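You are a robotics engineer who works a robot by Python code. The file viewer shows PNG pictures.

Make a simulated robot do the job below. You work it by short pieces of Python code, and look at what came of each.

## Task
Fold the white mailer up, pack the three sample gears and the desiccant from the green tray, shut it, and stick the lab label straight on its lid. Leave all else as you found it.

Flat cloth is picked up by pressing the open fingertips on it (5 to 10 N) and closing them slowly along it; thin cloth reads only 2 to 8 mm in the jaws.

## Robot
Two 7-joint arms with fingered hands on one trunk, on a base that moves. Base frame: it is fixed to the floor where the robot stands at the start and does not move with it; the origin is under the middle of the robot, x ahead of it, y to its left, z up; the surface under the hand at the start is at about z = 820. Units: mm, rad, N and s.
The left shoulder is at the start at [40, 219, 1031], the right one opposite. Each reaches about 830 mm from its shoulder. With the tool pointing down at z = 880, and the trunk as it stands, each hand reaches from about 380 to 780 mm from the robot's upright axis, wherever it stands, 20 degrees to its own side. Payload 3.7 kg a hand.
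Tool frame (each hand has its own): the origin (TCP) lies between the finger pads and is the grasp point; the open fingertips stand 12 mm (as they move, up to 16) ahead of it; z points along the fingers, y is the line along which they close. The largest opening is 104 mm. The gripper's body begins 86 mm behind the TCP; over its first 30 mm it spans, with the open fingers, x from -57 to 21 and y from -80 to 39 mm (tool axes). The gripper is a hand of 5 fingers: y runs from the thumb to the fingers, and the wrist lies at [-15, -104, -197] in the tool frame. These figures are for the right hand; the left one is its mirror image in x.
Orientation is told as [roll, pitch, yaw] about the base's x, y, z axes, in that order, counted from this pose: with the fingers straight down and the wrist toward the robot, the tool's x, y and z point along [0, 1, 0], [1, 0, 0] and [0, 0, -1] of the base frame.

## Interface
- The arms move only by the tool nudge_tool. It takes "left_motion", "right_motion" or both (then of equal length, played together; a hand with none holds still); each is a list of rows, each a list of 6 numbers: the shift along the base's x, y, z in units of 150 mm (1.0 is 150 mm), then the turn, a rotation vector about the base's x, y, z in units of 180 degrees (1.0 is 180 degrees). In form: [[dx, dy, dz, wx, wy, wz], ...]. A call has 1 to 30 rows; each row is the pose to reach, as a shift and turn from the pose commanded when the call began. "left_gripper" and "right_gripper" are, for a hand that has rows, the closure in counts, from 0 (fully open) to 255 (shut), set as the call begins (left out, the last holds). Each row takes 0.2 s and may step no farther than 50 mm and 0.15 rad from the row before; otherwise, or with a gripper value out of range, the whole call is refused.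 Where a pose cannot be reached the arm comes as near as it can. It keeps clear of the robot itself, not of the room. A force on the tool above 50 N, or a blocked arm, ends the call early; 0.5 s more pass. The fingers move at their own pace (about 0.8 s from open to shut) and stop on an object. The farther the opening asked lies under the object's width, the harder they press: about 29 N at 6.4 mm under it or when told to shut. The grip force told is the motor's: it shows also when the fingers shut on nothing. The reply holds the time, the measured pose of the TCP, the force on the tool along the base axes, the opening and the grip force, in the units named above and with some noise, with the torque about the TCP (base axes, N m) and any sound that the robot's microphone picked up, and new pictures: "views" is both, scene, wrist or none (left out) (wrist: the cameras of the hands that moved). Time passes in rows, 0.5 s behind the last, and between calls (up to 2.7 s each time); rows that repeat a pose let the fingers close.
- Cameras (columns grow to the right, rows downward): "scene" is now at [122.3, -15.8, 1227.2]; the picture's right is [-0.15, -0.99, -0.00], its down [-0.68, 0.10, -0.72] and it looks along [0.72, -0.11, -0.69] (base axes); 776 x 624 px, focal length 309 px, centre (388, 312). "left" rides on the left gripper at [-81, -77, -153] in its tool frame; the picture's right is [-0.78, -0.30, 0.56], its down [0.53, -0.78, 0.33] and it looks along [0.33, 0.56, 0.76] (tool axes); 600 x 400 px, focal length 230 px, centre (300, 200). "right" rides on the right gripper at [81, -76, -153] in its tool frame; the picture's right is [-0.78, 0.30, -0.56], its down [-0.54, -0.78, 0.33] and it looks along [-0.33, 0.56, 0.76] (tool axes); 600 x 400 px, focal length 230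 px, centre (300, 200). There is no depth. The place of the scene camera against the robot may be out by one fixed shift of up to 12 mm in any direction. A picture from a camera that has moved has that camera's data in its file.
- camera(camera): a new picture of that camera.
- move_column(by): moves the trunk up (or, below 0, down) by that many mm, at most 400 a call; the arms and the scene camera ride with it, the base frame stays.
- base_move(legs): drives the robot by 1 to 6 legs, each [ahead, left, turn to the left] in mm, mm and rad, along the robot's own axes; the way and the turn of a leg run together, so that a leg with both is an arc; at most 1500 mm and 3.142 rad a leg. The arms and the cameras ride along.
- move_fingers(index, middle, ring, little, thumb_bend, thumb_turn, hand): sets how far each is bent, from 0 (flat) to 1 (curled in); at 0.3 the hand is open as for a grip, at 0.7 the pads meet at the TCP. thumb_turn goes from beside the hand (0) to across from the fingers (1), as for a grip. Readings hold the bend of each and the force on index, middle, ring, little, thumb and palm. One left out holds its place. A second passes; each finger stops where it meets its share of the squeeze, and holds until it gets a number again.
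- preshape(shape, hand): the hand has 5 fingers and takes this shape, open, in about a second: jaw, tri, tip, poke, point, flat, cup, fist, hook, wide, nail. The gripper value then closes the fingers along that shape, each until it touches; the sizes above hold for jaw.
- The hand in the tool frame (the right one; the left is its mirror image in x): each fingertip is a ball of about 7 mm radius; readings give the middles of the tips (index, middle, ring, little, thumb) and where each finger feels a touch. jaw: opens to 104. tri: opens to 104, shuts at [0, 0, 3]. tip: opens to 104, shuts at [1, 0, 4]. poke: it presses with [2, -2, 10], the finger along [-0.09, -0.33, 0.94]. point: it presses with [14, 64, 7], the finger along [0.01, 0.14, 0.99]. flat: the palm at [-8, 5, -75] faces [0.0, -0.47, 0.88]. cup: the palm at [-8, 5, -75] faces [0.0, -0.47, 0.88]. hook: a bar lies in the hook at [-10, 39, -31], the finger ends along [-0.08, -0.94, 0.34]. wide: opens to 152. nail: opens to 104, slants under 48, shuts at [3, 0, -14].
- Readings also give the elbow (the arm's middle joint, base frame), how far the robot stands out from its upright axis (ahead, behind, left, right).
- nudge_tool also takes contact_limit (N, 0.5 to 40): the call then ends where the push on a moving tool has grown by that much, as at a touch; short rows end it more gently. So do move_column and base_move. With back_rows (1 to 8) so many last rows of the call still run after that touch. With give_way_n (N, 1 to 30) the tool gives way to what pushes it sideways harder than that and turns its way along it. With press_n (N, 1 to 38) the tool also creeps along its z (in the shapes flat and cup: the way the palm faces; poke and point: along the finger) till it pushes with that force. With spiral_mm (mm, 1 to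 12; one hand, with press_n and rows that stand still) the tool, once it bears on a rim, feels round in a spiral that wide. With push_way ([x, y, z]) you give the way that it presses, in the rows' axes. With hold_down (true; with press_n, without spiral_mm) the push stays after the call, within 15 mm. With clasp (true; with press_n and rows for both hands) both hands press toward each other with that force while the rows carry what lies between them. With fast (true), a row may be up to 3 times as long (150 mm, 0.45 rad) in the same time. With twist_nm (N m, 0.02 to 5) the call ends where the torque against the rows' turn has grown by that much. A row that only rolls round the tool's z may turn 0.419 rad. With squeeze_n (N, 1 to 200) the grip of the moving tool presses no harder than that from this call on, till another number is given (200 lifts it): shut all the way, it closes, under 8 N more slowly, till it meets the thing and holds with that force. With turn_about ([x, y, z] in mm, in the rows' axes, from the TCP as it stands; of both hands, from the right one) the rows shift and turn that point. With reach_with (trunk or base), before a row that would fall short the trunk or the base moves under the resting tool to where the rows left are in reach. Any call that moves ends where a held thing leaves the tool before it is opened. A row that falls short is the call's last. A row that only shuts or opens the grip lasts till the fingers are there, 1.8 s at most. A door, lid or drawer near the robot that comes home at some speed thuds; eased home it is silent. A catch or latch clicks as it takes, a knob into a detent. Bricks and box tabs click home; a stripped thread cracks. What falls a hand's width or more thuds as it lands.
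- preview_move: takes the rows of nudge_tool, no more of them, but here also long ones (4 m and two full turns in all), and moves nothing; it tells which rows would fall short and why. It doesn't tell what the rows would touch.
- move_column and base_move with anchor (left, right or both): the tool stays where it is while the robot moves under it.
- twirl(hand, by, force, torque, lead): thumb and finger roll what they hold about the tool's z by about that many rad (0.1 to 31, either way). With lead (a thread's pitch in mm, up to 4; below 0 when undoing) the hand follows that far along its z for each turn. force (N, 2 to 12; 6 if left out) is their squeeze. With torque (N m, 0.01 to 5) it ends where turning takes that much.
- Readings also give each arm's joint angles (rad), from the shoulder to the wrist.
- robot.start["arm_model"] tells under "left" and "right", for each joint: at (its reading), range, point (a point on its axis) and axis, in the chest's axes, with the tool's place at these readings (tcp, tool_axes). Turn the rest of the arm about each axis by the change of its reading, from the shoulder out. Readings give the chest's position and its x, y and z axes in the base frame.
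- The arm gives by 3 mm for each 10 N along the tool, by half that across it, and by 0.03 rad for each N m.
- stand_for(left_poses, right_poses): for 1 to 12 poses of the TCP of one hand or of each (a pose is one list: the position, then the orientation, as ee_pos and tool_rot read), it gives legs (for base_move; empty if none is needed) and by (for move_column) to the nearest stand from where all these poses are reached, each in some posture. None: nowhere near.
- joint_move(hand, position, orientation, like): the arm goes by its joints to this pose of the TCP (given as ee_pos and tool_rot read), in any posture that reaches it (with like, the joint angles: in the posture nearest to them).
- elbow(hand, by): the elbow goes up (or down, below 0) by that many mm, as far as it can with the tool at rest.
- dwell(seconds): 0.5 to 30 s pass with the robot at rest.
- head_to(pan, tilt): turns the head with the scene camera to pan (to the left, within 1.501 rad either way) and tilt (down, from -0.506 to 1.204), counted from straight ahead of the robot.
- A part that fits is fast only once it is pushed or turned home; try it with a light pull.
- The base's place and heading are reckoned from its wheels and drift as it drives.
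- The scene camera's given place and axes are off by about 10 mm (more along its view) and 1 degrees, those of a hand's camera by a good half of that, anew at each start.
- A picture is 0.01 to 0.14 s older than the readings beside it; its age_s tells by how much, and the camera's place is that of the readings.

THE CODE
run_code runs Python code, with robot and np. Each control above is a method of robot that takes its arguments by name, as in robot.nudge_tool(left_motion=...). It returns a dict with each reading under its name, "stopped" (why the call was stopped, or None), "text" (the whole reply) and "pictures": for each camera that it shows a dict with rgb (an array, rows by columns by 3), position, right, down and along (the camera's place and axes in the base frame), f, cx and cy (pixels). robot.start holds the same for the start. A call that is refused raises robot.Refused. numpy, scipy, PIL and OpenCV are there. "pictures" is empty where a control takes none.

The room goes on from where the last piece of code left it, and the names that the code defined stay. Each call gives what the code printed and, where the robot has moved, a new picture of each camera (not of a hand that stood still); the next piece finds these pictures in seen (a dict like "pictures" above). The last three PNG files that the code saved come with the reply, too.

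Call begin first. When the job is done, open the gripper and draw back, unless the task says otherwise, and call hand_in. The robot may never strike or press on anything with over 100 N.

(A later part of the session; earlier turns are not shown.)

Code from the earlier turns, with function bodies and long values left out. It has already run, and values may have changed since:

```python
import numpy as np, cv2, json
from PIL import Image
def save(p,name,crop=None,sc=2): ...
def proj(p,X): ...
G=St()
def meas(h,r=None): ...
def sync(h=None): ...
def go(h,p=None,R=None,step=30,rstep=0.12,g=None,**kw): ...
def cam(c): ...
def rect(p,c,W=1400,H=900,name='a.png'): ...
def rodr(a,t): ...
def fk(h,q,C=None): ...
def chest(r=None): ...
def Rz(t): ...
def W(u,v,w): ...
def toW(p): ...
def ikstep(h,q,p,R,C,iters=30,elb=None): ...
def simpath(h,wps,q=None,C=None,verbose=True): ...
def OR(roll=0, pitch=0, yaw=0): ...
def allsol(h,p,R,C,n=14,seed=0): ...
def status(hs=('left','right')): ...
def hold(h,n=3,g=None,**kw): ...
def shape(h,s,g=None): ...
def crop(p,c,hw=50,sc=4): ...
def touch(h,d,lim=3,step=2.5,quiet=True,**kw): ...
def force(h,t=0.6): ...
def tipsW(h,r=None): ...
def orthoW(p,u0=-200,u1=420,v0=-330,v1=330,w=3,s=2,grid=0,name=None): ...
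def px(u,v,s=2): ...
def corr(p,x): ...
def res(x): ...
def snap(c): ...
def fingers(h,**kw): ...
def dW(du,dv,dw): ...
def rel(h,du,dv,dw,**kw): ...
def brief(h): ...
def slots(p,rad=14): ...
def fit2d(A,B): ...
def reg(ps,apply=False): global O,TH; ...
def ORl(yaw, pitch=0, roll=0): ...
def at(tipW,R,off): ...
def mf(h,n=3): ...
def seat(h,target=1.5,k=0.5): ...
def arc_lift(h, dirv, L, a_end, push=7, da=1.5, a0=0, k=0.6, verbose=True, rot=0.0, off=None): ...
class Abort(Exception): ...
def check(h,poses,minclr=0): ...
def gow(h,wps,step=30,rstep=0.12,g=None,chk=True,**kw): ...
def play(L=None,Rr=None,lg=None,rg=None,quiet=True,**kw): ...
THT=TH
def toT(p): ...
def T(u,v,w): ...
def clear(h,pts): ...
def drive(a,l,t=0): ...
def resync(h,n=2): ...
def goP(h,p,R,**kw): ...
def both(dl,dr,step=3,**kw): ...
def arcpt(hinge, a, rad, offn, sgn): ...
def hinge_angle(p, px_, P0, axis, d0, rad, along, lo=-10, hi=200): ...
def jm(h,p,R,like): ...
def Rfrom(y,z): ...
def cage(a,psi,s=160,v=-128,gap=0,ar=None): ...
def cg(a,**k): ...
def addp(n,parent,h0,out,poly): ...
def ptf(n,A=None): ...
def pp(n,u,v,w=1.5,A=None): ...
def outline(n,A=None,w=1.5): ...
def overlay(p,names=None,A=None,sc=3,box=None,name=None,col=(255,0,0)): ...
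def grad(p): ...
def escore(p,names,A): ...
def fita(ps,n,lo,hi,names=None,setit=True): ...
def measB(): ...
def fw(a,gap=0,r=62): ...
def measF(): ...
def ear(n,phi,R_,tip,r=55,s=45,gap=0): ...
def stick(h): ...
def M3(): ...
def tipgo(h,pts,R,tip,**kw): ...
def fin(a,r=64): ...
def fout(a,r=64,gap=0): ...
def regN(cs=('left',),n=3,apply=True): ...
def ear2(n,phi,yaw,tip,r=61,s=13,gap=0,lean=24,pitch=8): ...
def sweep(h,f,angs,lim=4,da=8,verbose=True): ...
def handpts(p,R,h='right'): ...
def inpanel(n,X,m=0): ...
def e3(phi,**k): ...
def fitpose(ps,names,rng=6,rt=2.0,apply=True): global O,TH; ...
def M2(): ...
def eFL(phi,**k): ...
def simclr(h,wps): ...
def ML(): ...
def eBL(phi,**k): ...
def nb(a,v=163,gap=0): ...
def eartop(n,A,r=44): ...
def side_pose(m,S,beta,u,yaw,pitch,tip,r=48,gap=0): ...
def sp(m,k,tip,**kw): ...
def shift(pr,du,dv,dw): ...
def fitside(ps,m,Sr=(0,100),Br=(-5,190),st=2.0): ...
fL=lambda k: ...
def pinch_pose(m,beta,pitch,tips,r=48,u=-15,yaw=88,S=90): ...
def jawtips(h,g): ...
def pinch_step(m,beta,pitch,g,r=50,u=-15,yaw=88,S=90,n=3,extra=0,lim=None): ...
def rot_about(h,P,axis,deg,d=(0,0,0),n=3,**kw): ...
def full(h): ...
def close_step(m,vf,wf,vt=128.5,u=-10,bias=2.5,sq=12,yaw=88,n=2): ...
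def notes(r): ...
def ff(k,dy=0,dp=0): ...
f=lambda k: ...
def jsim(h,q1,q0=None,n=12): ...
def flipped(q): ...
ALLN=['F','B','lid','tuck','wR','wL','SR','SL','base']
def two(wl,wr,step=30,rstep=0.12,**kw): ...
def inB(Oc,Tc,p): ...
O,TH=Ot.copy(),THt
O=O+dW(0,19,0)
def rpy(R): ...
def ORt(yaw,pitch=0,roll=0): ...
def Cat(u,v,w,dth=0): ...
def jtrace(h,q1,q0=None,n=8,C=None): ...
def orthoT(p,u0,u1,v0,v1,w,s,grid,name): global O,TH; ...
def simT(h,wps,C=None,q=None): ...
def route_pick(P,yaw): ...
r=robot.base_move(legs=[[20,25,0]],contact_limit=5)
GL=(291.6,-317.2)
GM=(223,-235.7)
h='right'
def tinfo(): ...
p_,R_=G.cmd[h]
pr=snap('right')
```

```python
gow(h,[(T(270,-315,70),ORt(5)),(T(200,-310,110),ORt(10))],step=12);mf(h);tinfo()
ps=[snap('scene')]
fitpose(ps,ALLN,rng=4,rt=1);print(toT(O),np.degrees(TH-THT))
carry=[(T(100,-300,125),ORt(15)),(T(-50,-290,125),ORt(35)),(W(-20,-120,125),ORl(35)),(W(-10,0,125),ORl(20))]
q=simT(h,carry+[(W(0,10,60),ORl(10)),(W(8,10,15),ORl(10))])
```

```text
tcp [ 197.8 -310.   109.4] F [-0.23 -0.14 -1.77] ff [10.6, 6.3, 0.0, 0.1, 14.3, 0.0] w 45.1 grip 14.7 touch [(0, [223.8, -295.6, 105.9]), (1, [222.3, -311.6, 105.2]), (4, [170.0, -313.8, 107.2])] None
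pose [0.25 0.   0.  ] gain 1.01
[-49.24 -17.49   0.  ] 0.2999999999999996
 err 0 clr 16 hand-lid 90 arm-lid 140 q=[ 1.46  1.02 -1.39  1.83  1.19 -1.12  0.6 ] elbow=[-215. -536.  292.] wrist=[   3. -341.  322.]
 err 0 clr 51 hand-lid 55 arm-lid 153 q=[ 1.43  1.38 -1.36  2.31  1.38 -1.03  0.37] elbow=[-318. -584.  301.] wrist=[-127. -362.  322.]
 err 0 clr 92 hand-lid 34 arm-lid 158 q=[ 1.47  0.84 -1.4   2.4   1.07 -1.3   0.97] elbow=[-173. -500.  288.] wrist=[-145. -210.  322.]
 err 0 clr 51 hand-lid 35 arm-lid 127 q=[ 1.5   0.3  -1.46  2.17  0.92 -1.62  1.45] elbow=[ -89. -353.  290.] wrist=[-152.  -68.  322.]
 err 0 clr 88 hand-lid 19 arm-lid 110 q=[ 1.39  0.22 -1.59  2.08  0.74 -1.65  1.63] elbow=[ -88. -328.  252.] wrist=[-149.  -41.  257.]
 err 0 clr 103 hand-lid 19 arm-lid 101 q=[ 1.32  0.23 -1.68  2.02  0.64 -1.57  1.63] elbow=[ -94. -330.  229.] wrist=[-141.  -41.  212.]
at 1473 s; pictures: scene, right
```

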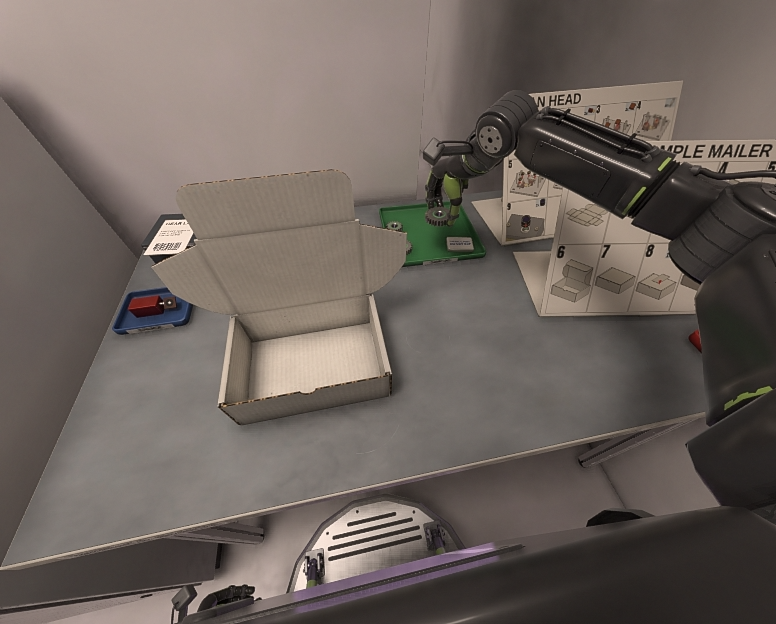

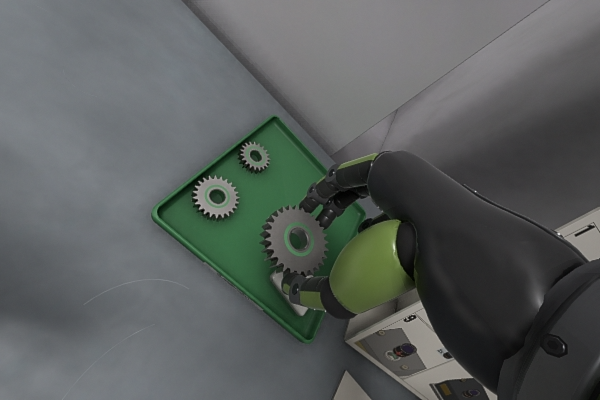

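```python
carry=[(T(100,-295,105),ORt(15)),(T(-50,-280,105),ORt(35)),(W(-20,-120,110),ORl(35)),(W(-10,0,110),ORl(20))]
gow(h,carry[:2],step=20,rstep=0.08);tinfo();a=snap('right')
gow(h,carry[2:],step=20,rstep=0.08);tinfo();b=snap('right')
gow(h,[(W(2,10,50),ORl(12))],step=12,rstep=0.06);tinfo();c=snap('right');status([h])
Image.fromarray(np.hstack([crop(x,(300,235),70,4) for x in(a,b,c)])).save('a.png')
```

```text
tcp [ -55.  -282.5  103.4] F [-0.27  0.78 -1.8 ] ff [11.4, 7.5, 0.0, 0.0, 15.2, 0.1] w 45.2 grip 15.1 touch [(0, [-36.4, -260.0, 99.2]), (1, [-32.5, -273.4, 99.5]), (4, [-78.8, -298.1, 99.3])] None
tcp [-60.2 -18.8 109.3] F [-0.36 -0.53 -1.4 ] ff [11.2, 3.9, 0.1, 0.1, 13.9, 0.0] w 44.6 grip 14.8 touch [(0, [-38.1, -1.8, 104.5]), (1, [-37.6, -17.5, 105.4]), (4, [-87.3, -27.7, 106.8])] None
STOP stopped in row 6 (right hand): the held thing left the tool; the commanded pose is now the measured one
tcp [-52.4 -11.5  67.2] F [-0.58 -0.25  0.8 ] ff [0.0, 0.0, 0.0, 0.0, 0.1, 0.1] w 17.5 grip 0.1 touch [] stopped in row 6 (right hand): the held thing left the tool; the commanded pose is now the measured one
right tcp [-3.1  6.  67.2] rpy [-0.2  0.3 14.5] elbow [ -43. -322.  246.] wrist [-101.  -32.  266.] clr 97 q [ 1.35  0.26 -1.54  2.11  0.73 -1.64  1.52]
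at 1482 s; pictures: scene, right, a.png
```

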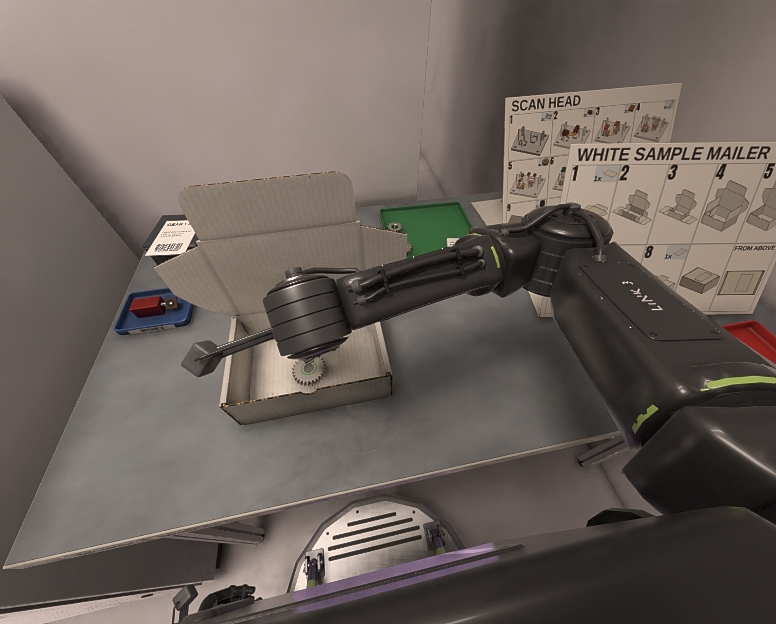

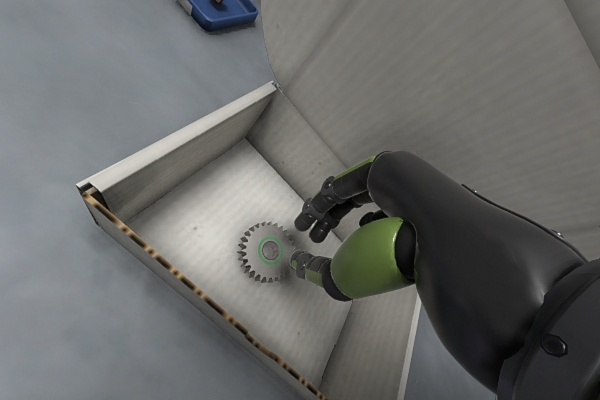

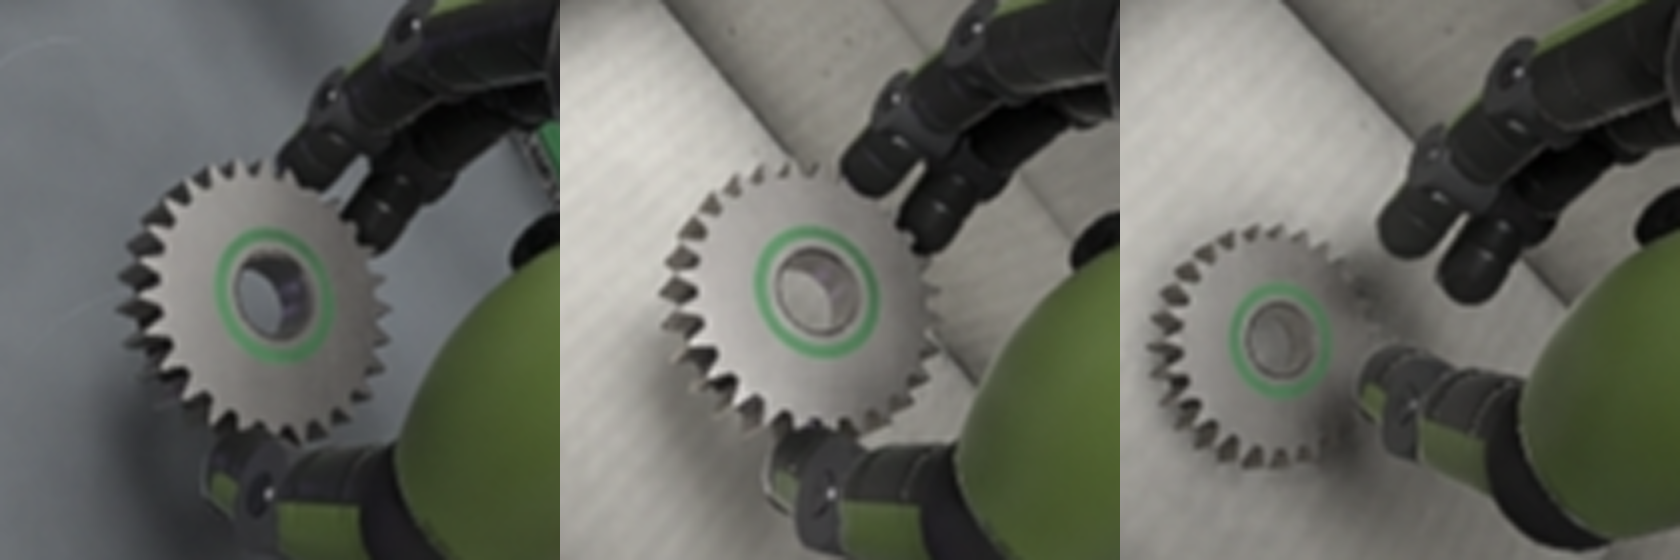

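```python
pr=snap('right');ps=[snap('scene'),pr]
fitpose(ps,['F','SL','SR','base','lid','tuck','wL','wR'],rng=2,rt=1);print(toT(O),np.degrees(TH-THT))
orthoW(pr,-80,80,-120,120,15,4,20,'a.png')
hold(h,4,g=100)
back=[(W(-10,0,110),ORl(20)),(W(-20,-120,115),ORl(35)),(T(-50,-280,115),ORt(35)),(T(100,-295,110),ORt(15)),(T(190,-280,90),ORt(0)),(T(*GM,55),ORt(0))]
simT(h,back)
```

```text
pose [-0.5  -0.25  0.1 ] gain 1.05
[-49.74 -17.74   0.  ] 0.39999999999999974
 err 0 clr 82 hand-lid 29 arm-lid 121 q=[ 1.43  0.31 -1.46  2.17  0.85 -1.63  1.43] elbow=[ -93. -353.  271.] wrist=[-152.  -68.  307.]
 err 0 clr 53 hand-lid 35 arm-lid 134 q=[ 1.41  0.85 -1.4   2.4   1.02 -1.29  0.96] elbow=[-177. -501.  280.] wrist=[-145. -211.  312.]
 err 0 clr 113 hand-lid 33 arm-lid 165 q=[ 1.38  1.35 -1.36  2.32  1.31 -1.01  0.41] elbow=[-312. -580.  301.] wrist=[-127. -352.  312.]
 err 0 clr 40 hand-lid 46 arm-lid 132 q=[ 1.41  1.01 -1.38  1.82  1.15 -1.1   0.61] elbow=[-215. -532.  287.] wrist=[   3. -336.  307.]
 err 0 clr 29 hand-lid 64 arm-lid 94 q=[ 1.41  0.72 -1.41  1.45  1.   -1.13  0.8 ] elbow=[-150. -470.  277.] wrist=[  86. -295.  287.]
 err 0 clr 35 hand-lid 94 arm-lid 60 q=[ 1.38  0.54 -1.43  1.24  0.95 -1.07  0.81] elbow=[-120. -421.  261.] wrist=[ 119. -251.  252.]
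at 1484 s; pictures: scene, right, a.png
```

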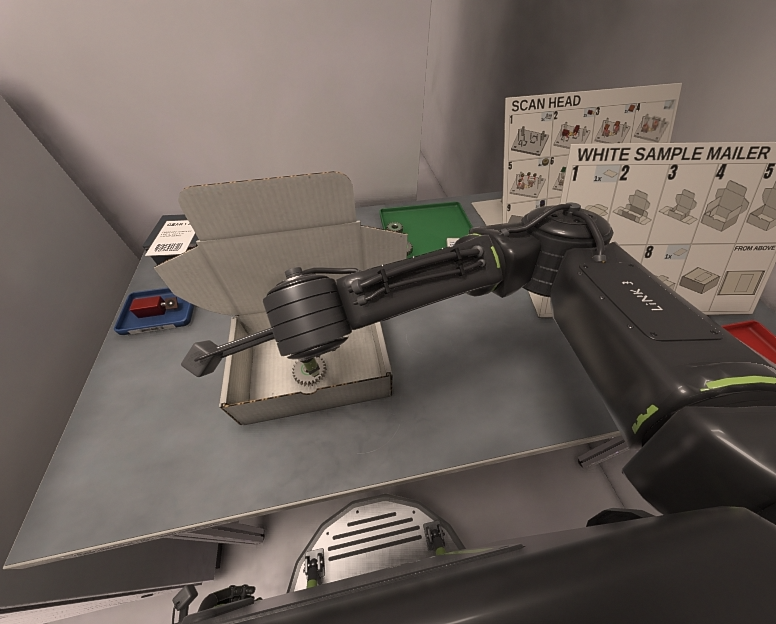

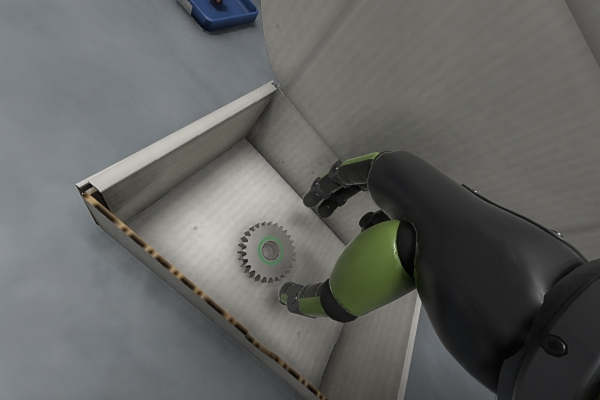

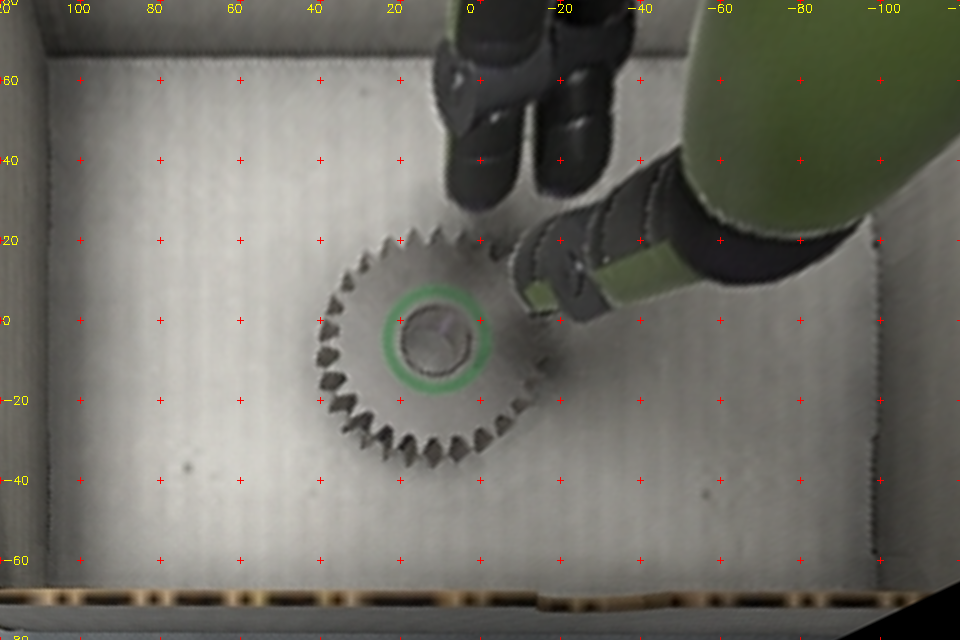

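```python
def gear_in_tool(p,ztop,guess=(0,0),name=None):
    # centre of the green ring in tool x,y on the plane z=ztop
    P,R=meas(h);s=4;g=np.arange(-30*s,30*s)/s
    X,Y=np.meshgrid(g+guess[0],g+guess[1],indexing='xy');Q=P+np.stack([X,Y,np.full_like(X,ztop)],-1)@R.T
    uv=proj(p,Q).astype(np.float32);im=cv2.remap(np.ascontiguousarray(p['rgb']),uv[...,0],uv[...,1],cv2.INTER_CUBIC).astype(np.float32)
    gr=(im[...,1]-(im[...,0]+im[...,2])/2)/(im.sum(-1)+30)
    k=np.hypot(*np.meshgrid(*[np.arange(-17*s,17*s+1)/s]*2))
    K=np.exp(-((k-12.7)/0.9)**2);K2=np.exp(-((k-10.2)/0.7)**2)+np.exp(-((k-15.2)/0.7)**2);K=K/K.sum()-K2/K2.sum()
    S=cv2.filter2D(gr,-1,K.astype(np.float32));S[:60]=-1;S[-60:]=-1;S[:,:60]=-1;S[:,-60:]=-1
    i,j=np.unravel_index(S.argmax(),S.shape);return np.array([X[i,j],Y[i,j]])
def ztool(w): return toW(meas(h)[0])[2]-w
def ginfo(z):
    p=snap('right');c=gear_in_tool(p,z);r=G.r
    print('gear',c,'ff',r['right_finger forces'],'w',r['right_width'],'grip',r['right_grip_force'],'tips',[r['right_fingertips'][i] for i in(0,1,4)],'Fz %.2f'%r.get('right_mean force',r['right_ft_force'])[2]);return p
def down(wlim,lim=2):
    p_,R_=G.cmd[h];gow(h,[(np.r_[p_[:2],820+wlim],R_)],step=1.5,contact_limit=lim,chk=False);st=G.r['stopped'];mf(h);print('down',toW(meas(h)[0]).round(1),G.r['right_finger forces'],'Fz',G.r['right_mean force'][2],bool(st))
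gow(h,[(W(-4,11,45),ORl(10,-0.8))],step=10,g=72);resync(h)
gow(h,[(W(-4,11,26),ORl(10,-0.8))],step=6,contact_limit=3);mf(h);ginfo(ztool(15));down(10);a=ginfo(ztool(15))
```

```text
gear [ 0.   -2.75] ff [0.0, 0.0, 0.0, 0.1, 0.0, 0.1] w 73.8 grip 0.0 tips [[9.0, 43.8, 3.8], [-7.9, 45.1, 4.6], [0.1, -44.8, 2.8]] Fz 0.32
down [-0.9 11.  15.8] [0.0, 0.0, 0.1, 0.0, 0.3, 0.0] Fz 0.46 True
gear [ 0.75 -4.  ] ff [0.0, 0.0, 0.1, 0.0, 0.3, 0.0] w 73.8 grip 0.0 tips [[9.0, 43.8, 3.8], [-7.9, 45.1, 4.6], [0.1, -44.8, 2.8]] Fz 0.46
at 1491 s; pictures: scene, right
```

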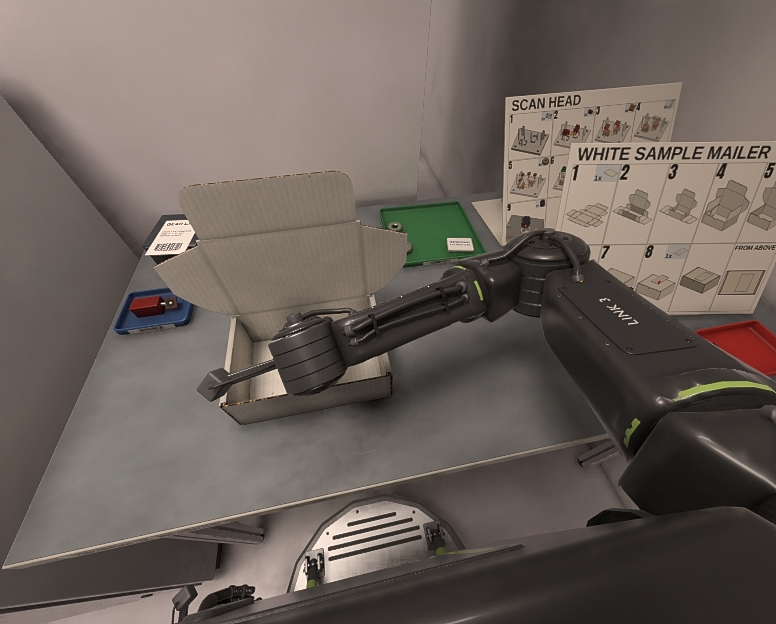

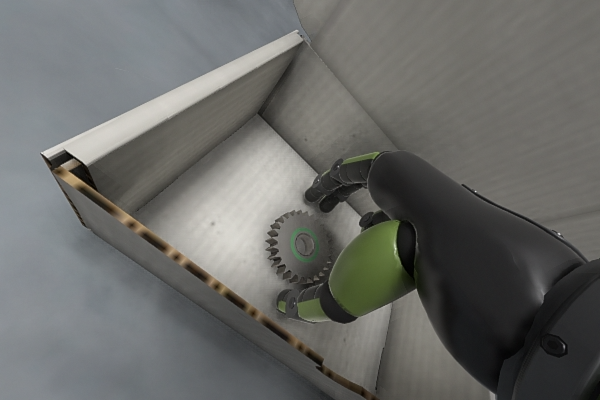

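```python
print(G.r['right_touch'],toW(G.cmd[h][0]))
def tshift(x,y,z=0,**kw):
    p_,R_=G.cmd[h];play(Rr=[(p_+R_@np.array([x,y,z],float),R_)],**kw)
hold(h,2,g=95,squeeze_n=30)
tshift(1,-2.5,1.0);mf(h);ginfo(0);print(G.r['right_touch'])
for g in (115,125,133,140,146):
    hold(h,3,g=g);print(g,end=' ');ginfo(0)
    if G.r['right_grip_force']>15:break
```

```text
Traceback (most recent call last):
  File "code150", line 1, in <module>
    print(G.r['right_touch'],toW(G.cmd[h][0]))
          ~~~^^^^^^^^^^^^^^^
KeyError: 'right_touch'
at 1491 s; pictures: none, as the robot has not moved
```

```python
print(toW(G.cmd[h][0]))
def tshift(x,y,z=0,**kw):
    p_,R_=G.cmd[h];play(Rr=[(p_+R_@np.array([x,y,z],float),R_)],**kw)
hold(h,2,g=95,squeeze_n=30)
tshift(1,-2.5,1.0);mf(h);ginfo(0);print(G.r.get('right_touch'))
for g in (115,125,133,140,146):
    hold(h,3,g=g);print(g,end=' ');ginfo(0)
    if G.r['right_grip_force']>15:break
```

```text
[-0.87 11.05 15.8 ]
gear [-0.75  5.75] ff [0.1, 0.0, 0.0, 0.1, 3.6, 0.0] w 67.4 grip 0.0 tips [[9.0, 39.2, 3.8], [-8.5, 40.3, 4.4], [0.5, -40.4, 4.6]] Fz 3.52
[None, None, None, None, [4.0, -45.6, 11.4]]
115 gear [-0.5   1.25] ff [0.0, 0.1, 0.0, 0.1, 2.8, 0.0] w 57.1 grip 0.1 tips [[8.1, 35.9, 3.6], [-8.8, 35.8, 4.6], [0.6, -36.6, 2.8]] Fz 3.48
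125 gear [1.25 0.25] ff [0.5, 0.0, 0.0, 0.1, 5.2, 0.1] w 54.2 grip 0.0 tips [[8.4, 33.2, 3.4], [-8.8, 34.7, 3.5], [0.1, -34.8, 3.4]] Fz 3.16
133 gear [ 3.  -2.5] ff [2.1, 2.1, 0.0, 0.0, 8.4, 0.0] w 50.6 grip 3.5 tips [[8.8, 33.2, 4.6], [-9.6, 32.0, 3.6], [0.2, -33.9, 2.9]] Fz 3.35
140 gear [ 1.25 -0.75] ff [5.5, 4.8, 0.0, 0.0, 15.0, 0.0] w 49.5 grip 11.1 tips [[8.8, 31.7, 3.6], [-9.6, 32.0, 3.6], [0.2, -33.1, 2.8]] Fz 3.13
146 gear [ 2.  -0.5] ff [7.0, 6.4, 0.0, 0.0, 17.3, 0.0] w 47.3 grip 11.3 tips [[8.8, 31.7, 3.6], [-8.9, 30.7, 4.5], [0.2, -33.1, 2.8]] Fz 3.07
at 1501 s; pictures: scene, right
```

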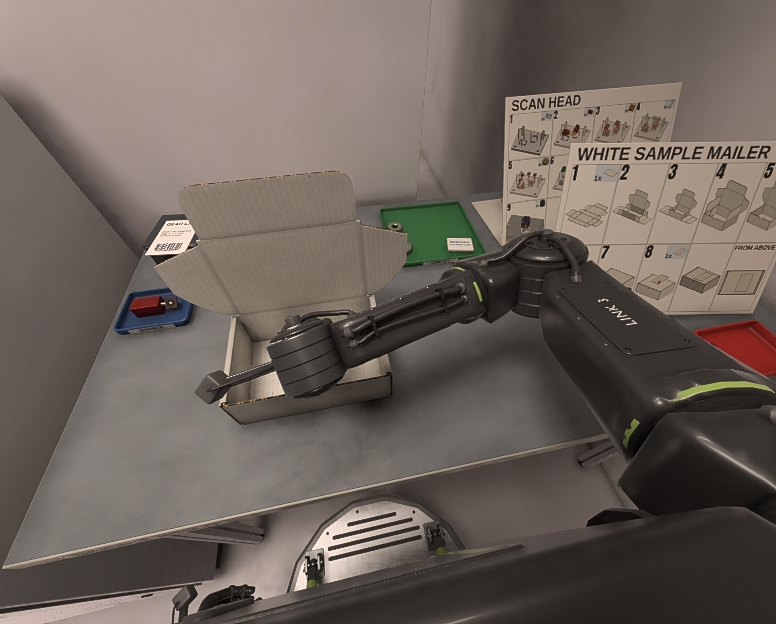

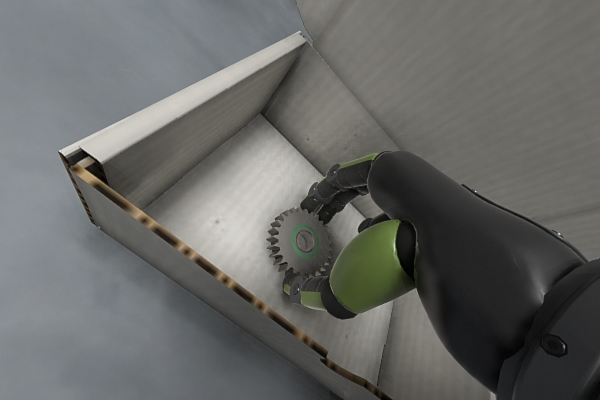

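```python
gow(h,[shift(G.cmd[h],8,0,12)],step=4);mf(h);ims=[ginfo(0)];print(G.r.get('right_touch'))
c0=G.cmd[h]
for i in range(3):
    gow(h,[shift(c0,0,30,0),shift(c0,0,-25,0),shift(c0,0,30,0),c0],step=18,chk=False);st=G.r['stopped'];mf(h);ims.append(ginfo(0));print(G.r.get('right_touch'))
    if st:break
Image.fromarray(np.hstack([crop(x,(302,238),55,4) for x in ims])).save('a.png')
```

```text
gear [2.5 1.5] ff [8.6, 6.8, 0.1, 0.0, 15.9, 0.0] w 47.4 grip 13.7 tips [[8.8, 31.7, 3.6], [-9.1, 31.9, 3.5], [0.2, -33.1, 2.8]] Fz -1.87
[[9.2, 27.6, 4.1], [-6.7, 26.8, 4.4], None, None, [-0.2, -27.7, 2.6]]
gear [1.5 1. ] ff [8.7, 6.5, 0.1, 0.0, 16.1, 0.0] w 47.7 grip 14.0 tips [[8.8, 31.7, 3.6], [-9.7, 30.8, 4.4], [0.5, -32.2, 2.7]] Fz -1.99
[[9.5, 28.4, 4.4], [-8.1, 26.1, 4.0], None, None, [0.8, -27.9, 3.1]]
gear [ 2.  -0.5] ff [9.0, 6.5, 0.0, 0.0, 15.8, 0.0] w 47.7 grip 13.9 tips [[8.8, 31.7, 3.6], [-8.1, 31.8, 2.9], [0.1, -33.0, 2.5]] Fz -2.04
[[8.5, 28.3, 4.2], [-7.1, 27.0, 4.0], None, None, [1.9, -28.2, 3.0]]
gear [ 0.5 -0.5] ff [7.6, 7.0, 0.0, 0.0, 15.0, 0.0] w 46.7 grip 12.5 tips [[9.7, 31.5, 3.7], [-8.1, 31.8, 2.9], [0.0, -33.4, 2.8]] Fz -1.84
[[8.8, 27.8, 3.7], [-7.3, 26.1, 4.4], None, None, [-0.3, -28.2, 3.8]]
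at 1514 s; pictures: scene, right, a.png
```

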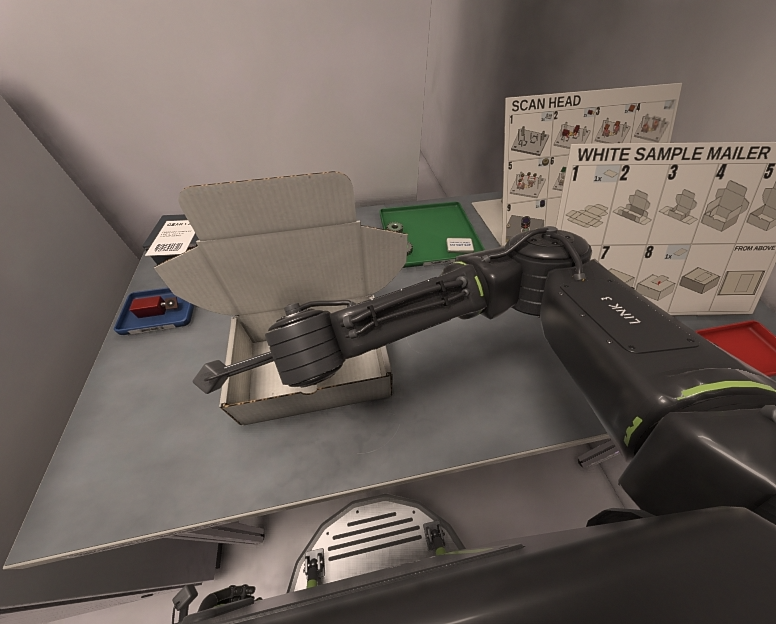

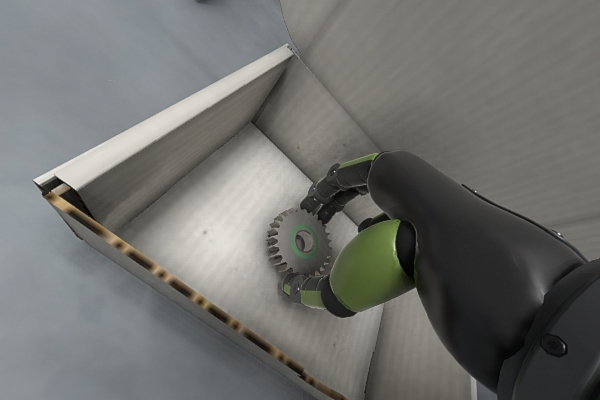

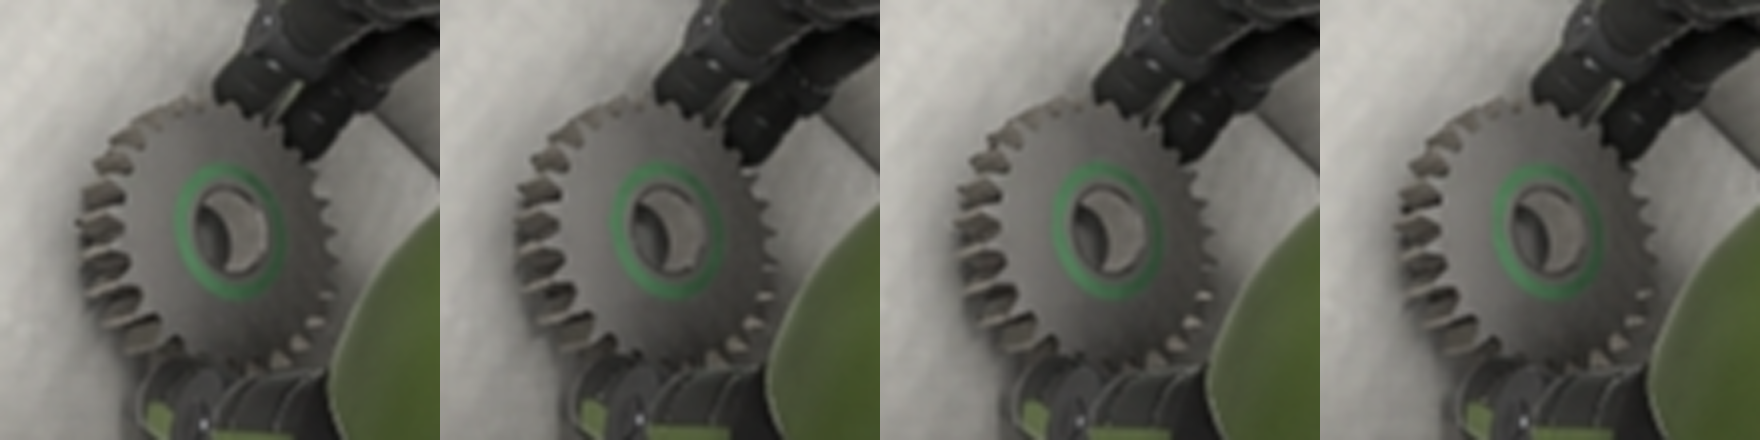

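```python
rr=robot.camera(camera='right');print(list(rr.keys()))
cs=[]
for i in range(8):
    hold(h,1);p=snap('right');P,R=meas(h);cs.append(np.r_[R.T@(p['position']-P),R.T@p['right'],R.T@p['down'],R.T@p['along']])
print(np.std(cs,0).round(3));CT=np.mean(cs,0)
gow(h,[(W(17,5,22),ORl(10,-0.5))],step=5,contact_limit=3,chk=False);print(G.r['stopped']);down(10,3)
```

```text
['stopped', 'text', 'taken', 'pictures']
[0. 0. 0. 0. 0. 0. 0. 0. 0. 0. 0. 0.]
None
down [14.5  4.4 16. ] [8.4, 7.1, 0.0, 0.1, 15.8, 0.0] Fz -0.22 True
at 1521 s; pictures: scene, right
```

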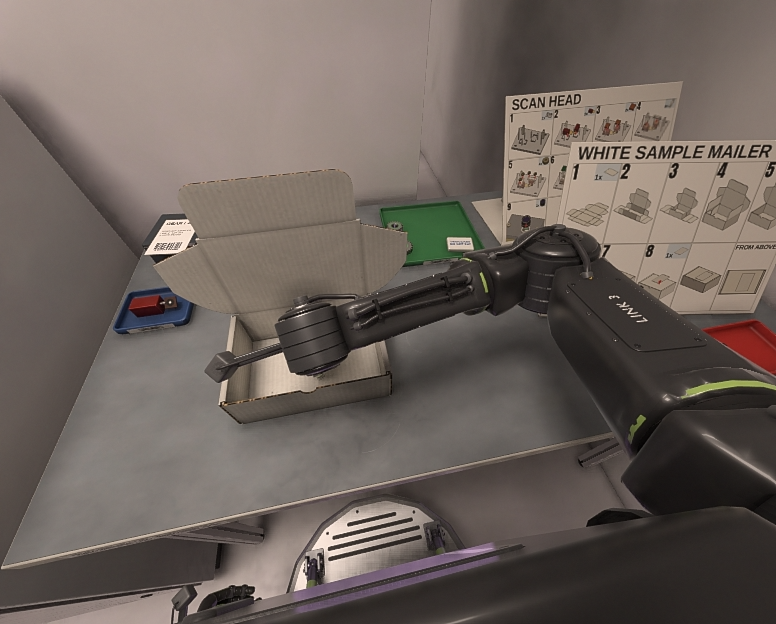

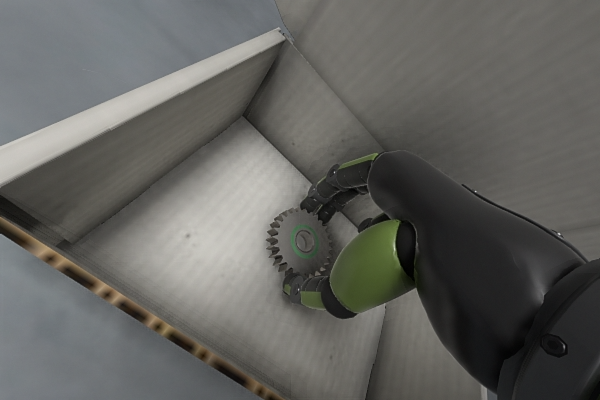

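```python
hold(h,4,g=108);mf(h);brief(h)
gow(h,[shift(G.cmd[h],-3,0,25)],step=6,contact_limit=4)
back=[(W(-10,0,115),ORl(20)),(W(-20,-120,115),ORl(35)),(T(-50,-280,115),ORt(35)),(T(100,-295,110),ORt(15)),(T(190,-280,90),ORt(0)),(T(*GM,55),ORt(0,-0.8))]
gow(h,back,step=25,g=90);resync(h)
gow(h,[(T(*GM,30),ORt(0,-0.8))],step=8);mf(h)
def toolview(z,name='a.png',s=8,hw=50):
    p=snap('right');P,R=meas(h);g=np.arange(-hw*s,hw*s)/s
    X,Y=np.meshgrid(-g,-g,indexing='xy');Q=P+np.stack([X,Y,np.full_like(X,z)],-1)@R.T
    uv=proj(p,Q).astype(np.float32);im=cv2.remap(np.ascontiguousarray(p['rgb']),uv[...,0],uv[...,1],cv2.INTER_CUBIC)
    c=hw*s
    for r_ in (8.5,13.7,21,25): cv2.circle(im,(c,c),int(r_*s),(255,0,0),1,cv2.LINE_AA)
    cv2.drawMarker(im,(c,c),(255,0,0),cv2.MARKER_CROSS,20,1)
    for t in G.r['right_fingertips']:
        if t[2]>-20:cv2.circle(im,(int(c-t[0]*s),int(c-t[1]*s)),7*s,(255,255,0),1,cv2.LINE_AA)
    if name:Image.fromarray(im).save(name)
    return im
toolview(30-16.5);tinfo();print(G.r['right_fingertips'])
```

```text
r tcp [14.7  4.3 15.7] F [-1.1  0.4  0.4] ff [0.0, 0.2, 0.0, 0.0, 0.0, 0.1] touch [] th [-22.8  -2.9  13.1] ix [49.4 19.8 12.4] None
tcp [ 222.9 -237.1   28.8] F [0.33 0.23 0.14] ff [0.0, 0.1, 0.0, 0.0, 0.0, 0.0] w 67.7 grip 0.1 touch [] None
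[[9.0, 39.9, 3.5], [-8.7, 40.2, 4.5], [-25.4, -8.2, -55.7], [-36.6, -7.7, -61.7], [0.5, -41.4, 3.1]]
at 1534 s; pictures: scene, right, a.png
```

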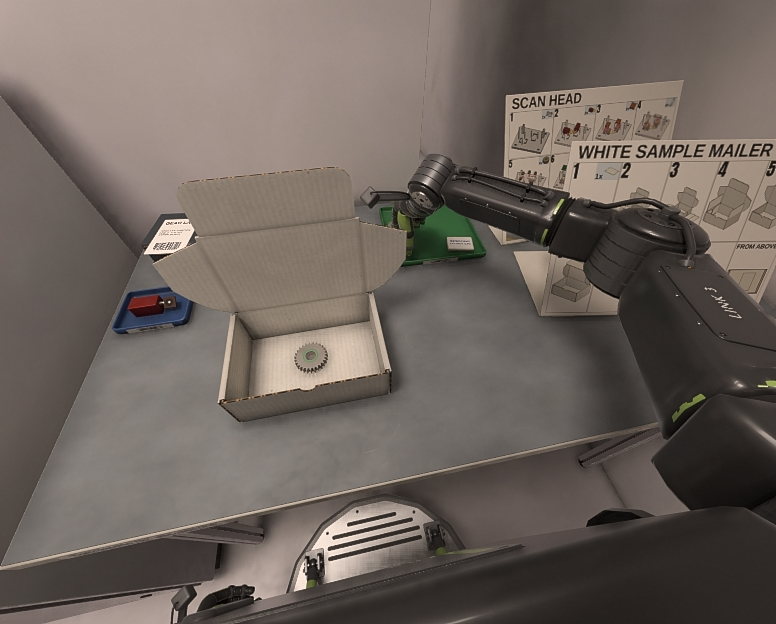

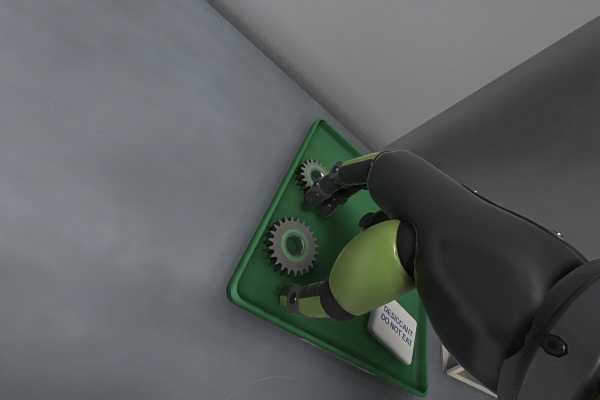

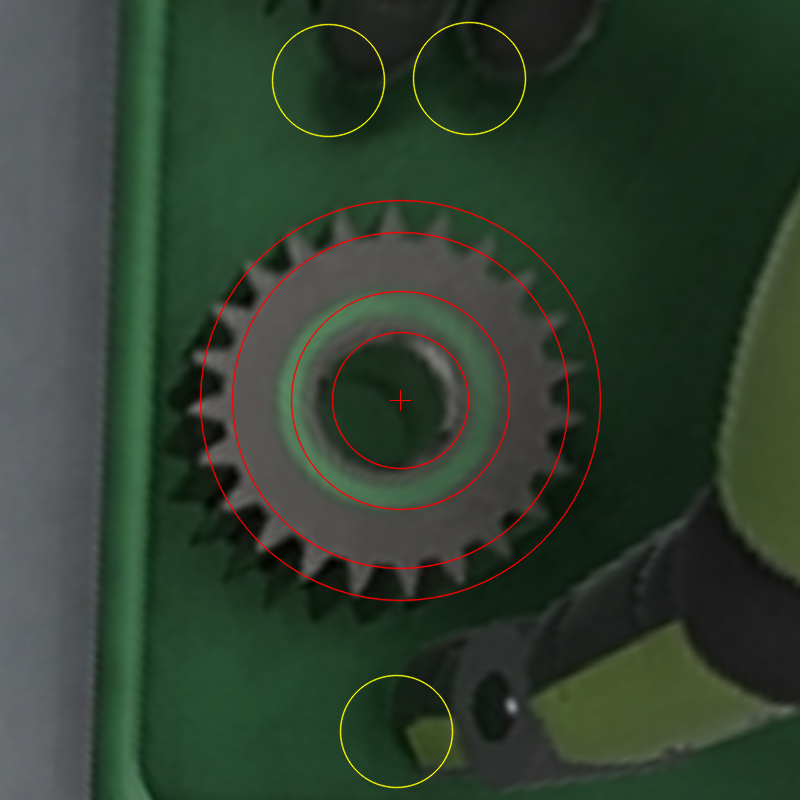

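```python
tshift(2,0);down(10,2);toolview(0,'a.png')
def closeto(gs,N=13):
    for g in gs:
        hold(h,3,g=int(g),squeeze_n=30);r=G.r;print(g,'ff',r['right_finger forces'],'w',r['right_width'],'grip',r['right_grip_force'],'Fz',r['right_mean force'][2])
        if r['right_finger forces'][4]>N and r['right_grip_force']>N-3:break
closeto((125,140,148,155,162,169,176))
toolview(0,'b.png');print(G.r.get('right_touch'),G.r['right_fingertips'])
```

```text
down [ 271.4 -217.9   15.4] [0.0, 0.1, 0.0, 0.0, 0.1, 0.0] Fz 0.17 True
125 ff [0.0, 0.1, 0.0, 0.0, 0.7, 0.1] w 54.4 grip 0.0 Fz 0.37
140 ff [0.3, 0.1, 0.0, 0.0, 0.4, 0.1] w 48.5 grip 0.2 Fz 0.34
148 ff [0.9, 0.3, 0.0, 0.1, 0.9, 0.1] w 43.7 grip 0.1 Fz 0.49
155 ff [3.2, 2.7, 0.0, 0.0, 7.0, 0.0] w 42.2 grip 4.0 Fz 0.31
162 ff [4.9, 3.5, 0.1, 0.0, 8.6, 0.0] w 39.9 grip 7.5 Fz 0.22
169 ff [11.0, 9.0, 0.1, 0.0, 20.6, 0.1] w 37.6 grip 14.2 Fz 0.46
[[9.1, 24.1, 4.3], [-7.6, 22.5, 4.5], None, None, [0.7, -23.7, 2.9]] [[9.1, 27.8, 4.1], [-9.0, 27.0, 4.4], [-25.3, -4.0, -64.8], [-35.9, -6.2, -70.8], [0.1, -28.1, 2.3]]
at 1546 s; pictures: scene, right, a.png, b.png
```

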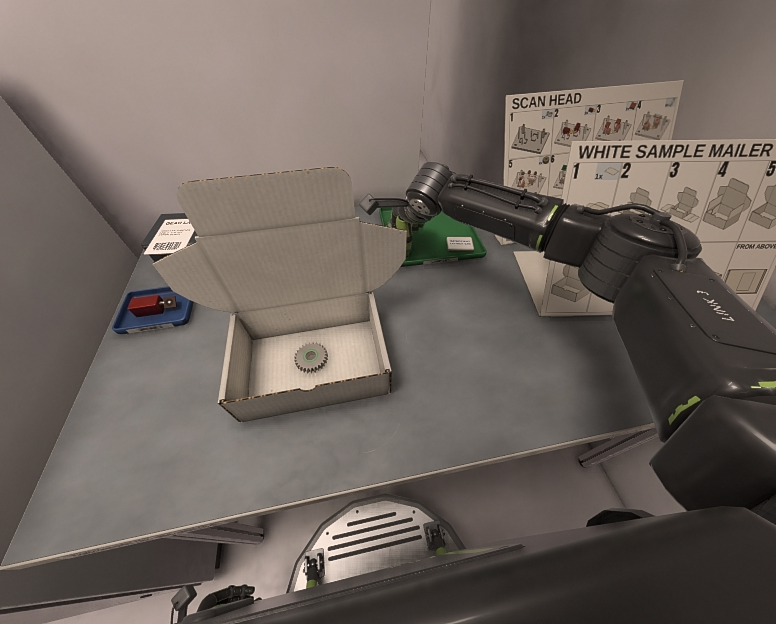

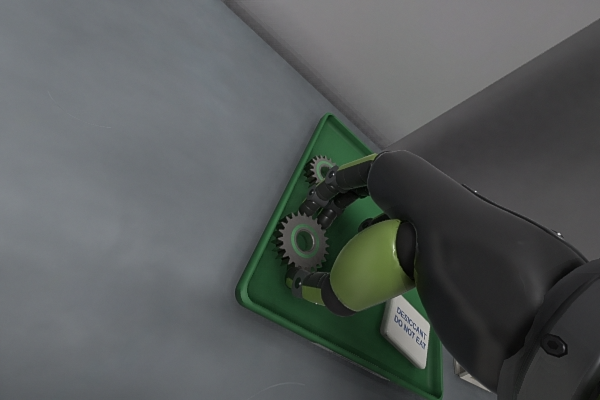

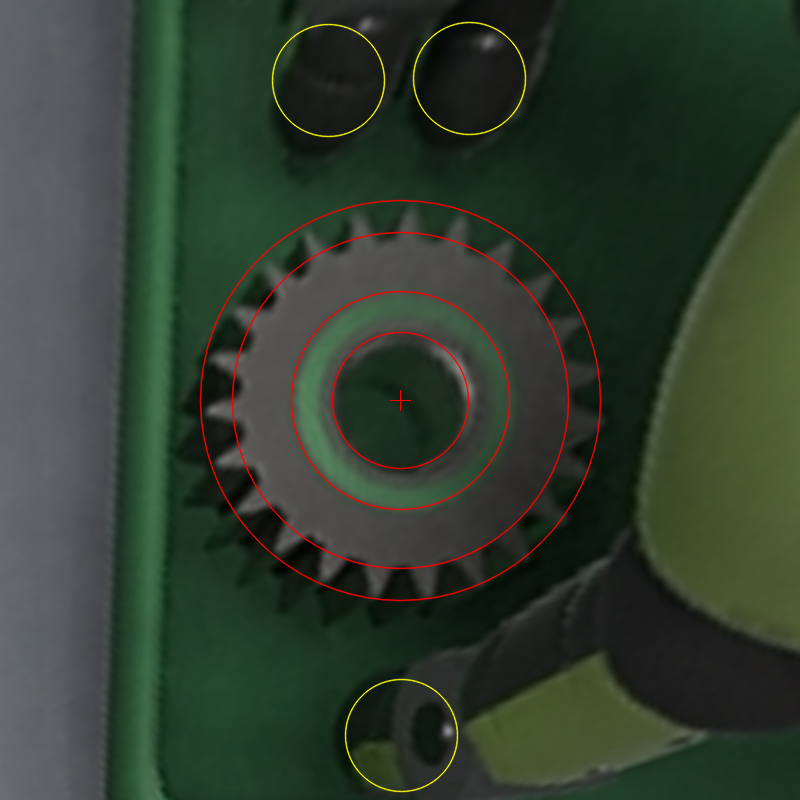

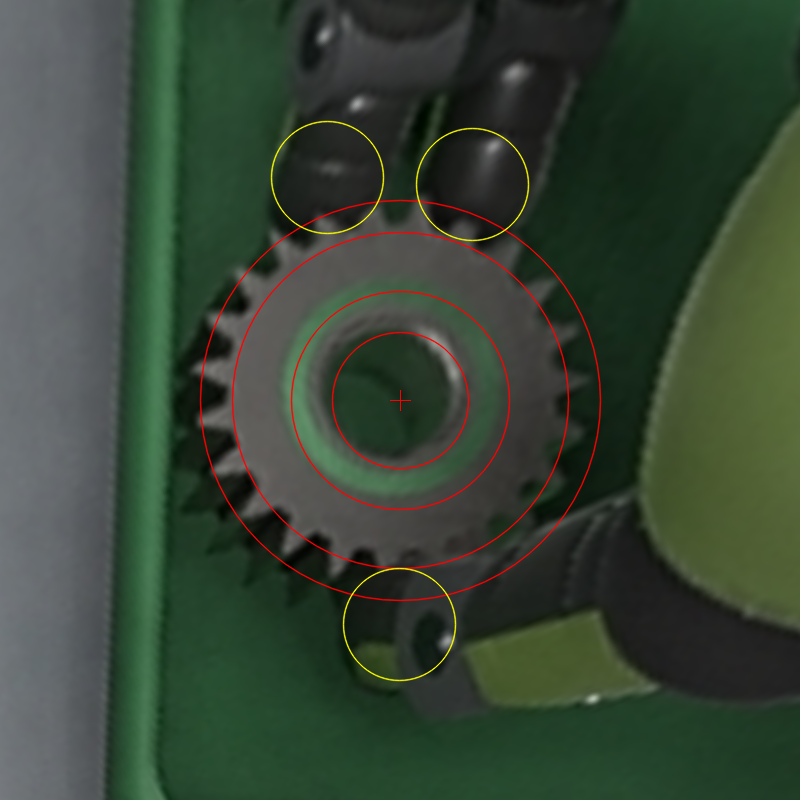

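```python
ims=[snap('right')]
def gchk(tol=2.5):
    a=cv2.cvtColor(crop(ims[0],(301,241),16,4),cv2.COLOR_RGB2GRAY).astype(np.float32);p=snap('right');ims.append(p)
    r=G.r;print('ff',r['right_finger forces'],'w',r['right_width'],'touch z',[t and t[2] for t in r.get('right_touch') or []],'Fz',r.get('right_mean force',r['right_ft_force'])[2],r['stopped'])
    if r['stopped']: raise Abort(r['stopped'])
gow(h,[(G.cmd[h][0]+[0,0,25],None)],step=5);mf(h);gchk()
gow(h,[(T(210,-290,50),ORt(5)),(T(120,-295,55),ORt(15))],step=15,rstep=0.06);gchk()
Image.fromarray(np.hstack([crop(x,(302,238),55,4) for x in ims])).save('a.png')
```

```text
ff [9.4, 7.0, 0.1, 0.0, 16.5, 0.1] w 38.5 touch z [3.8, 3.7, None, None, 2.9] Fz -1.16 None
ff [9.5, 7.4, 0.0, 0.0, 16.8, 0.0] w 38.6 touch z [3.7, 4.3, None, None, 2.5] Fz -0.7 None
at 1551 s; pictures: scene, right, a.png
```

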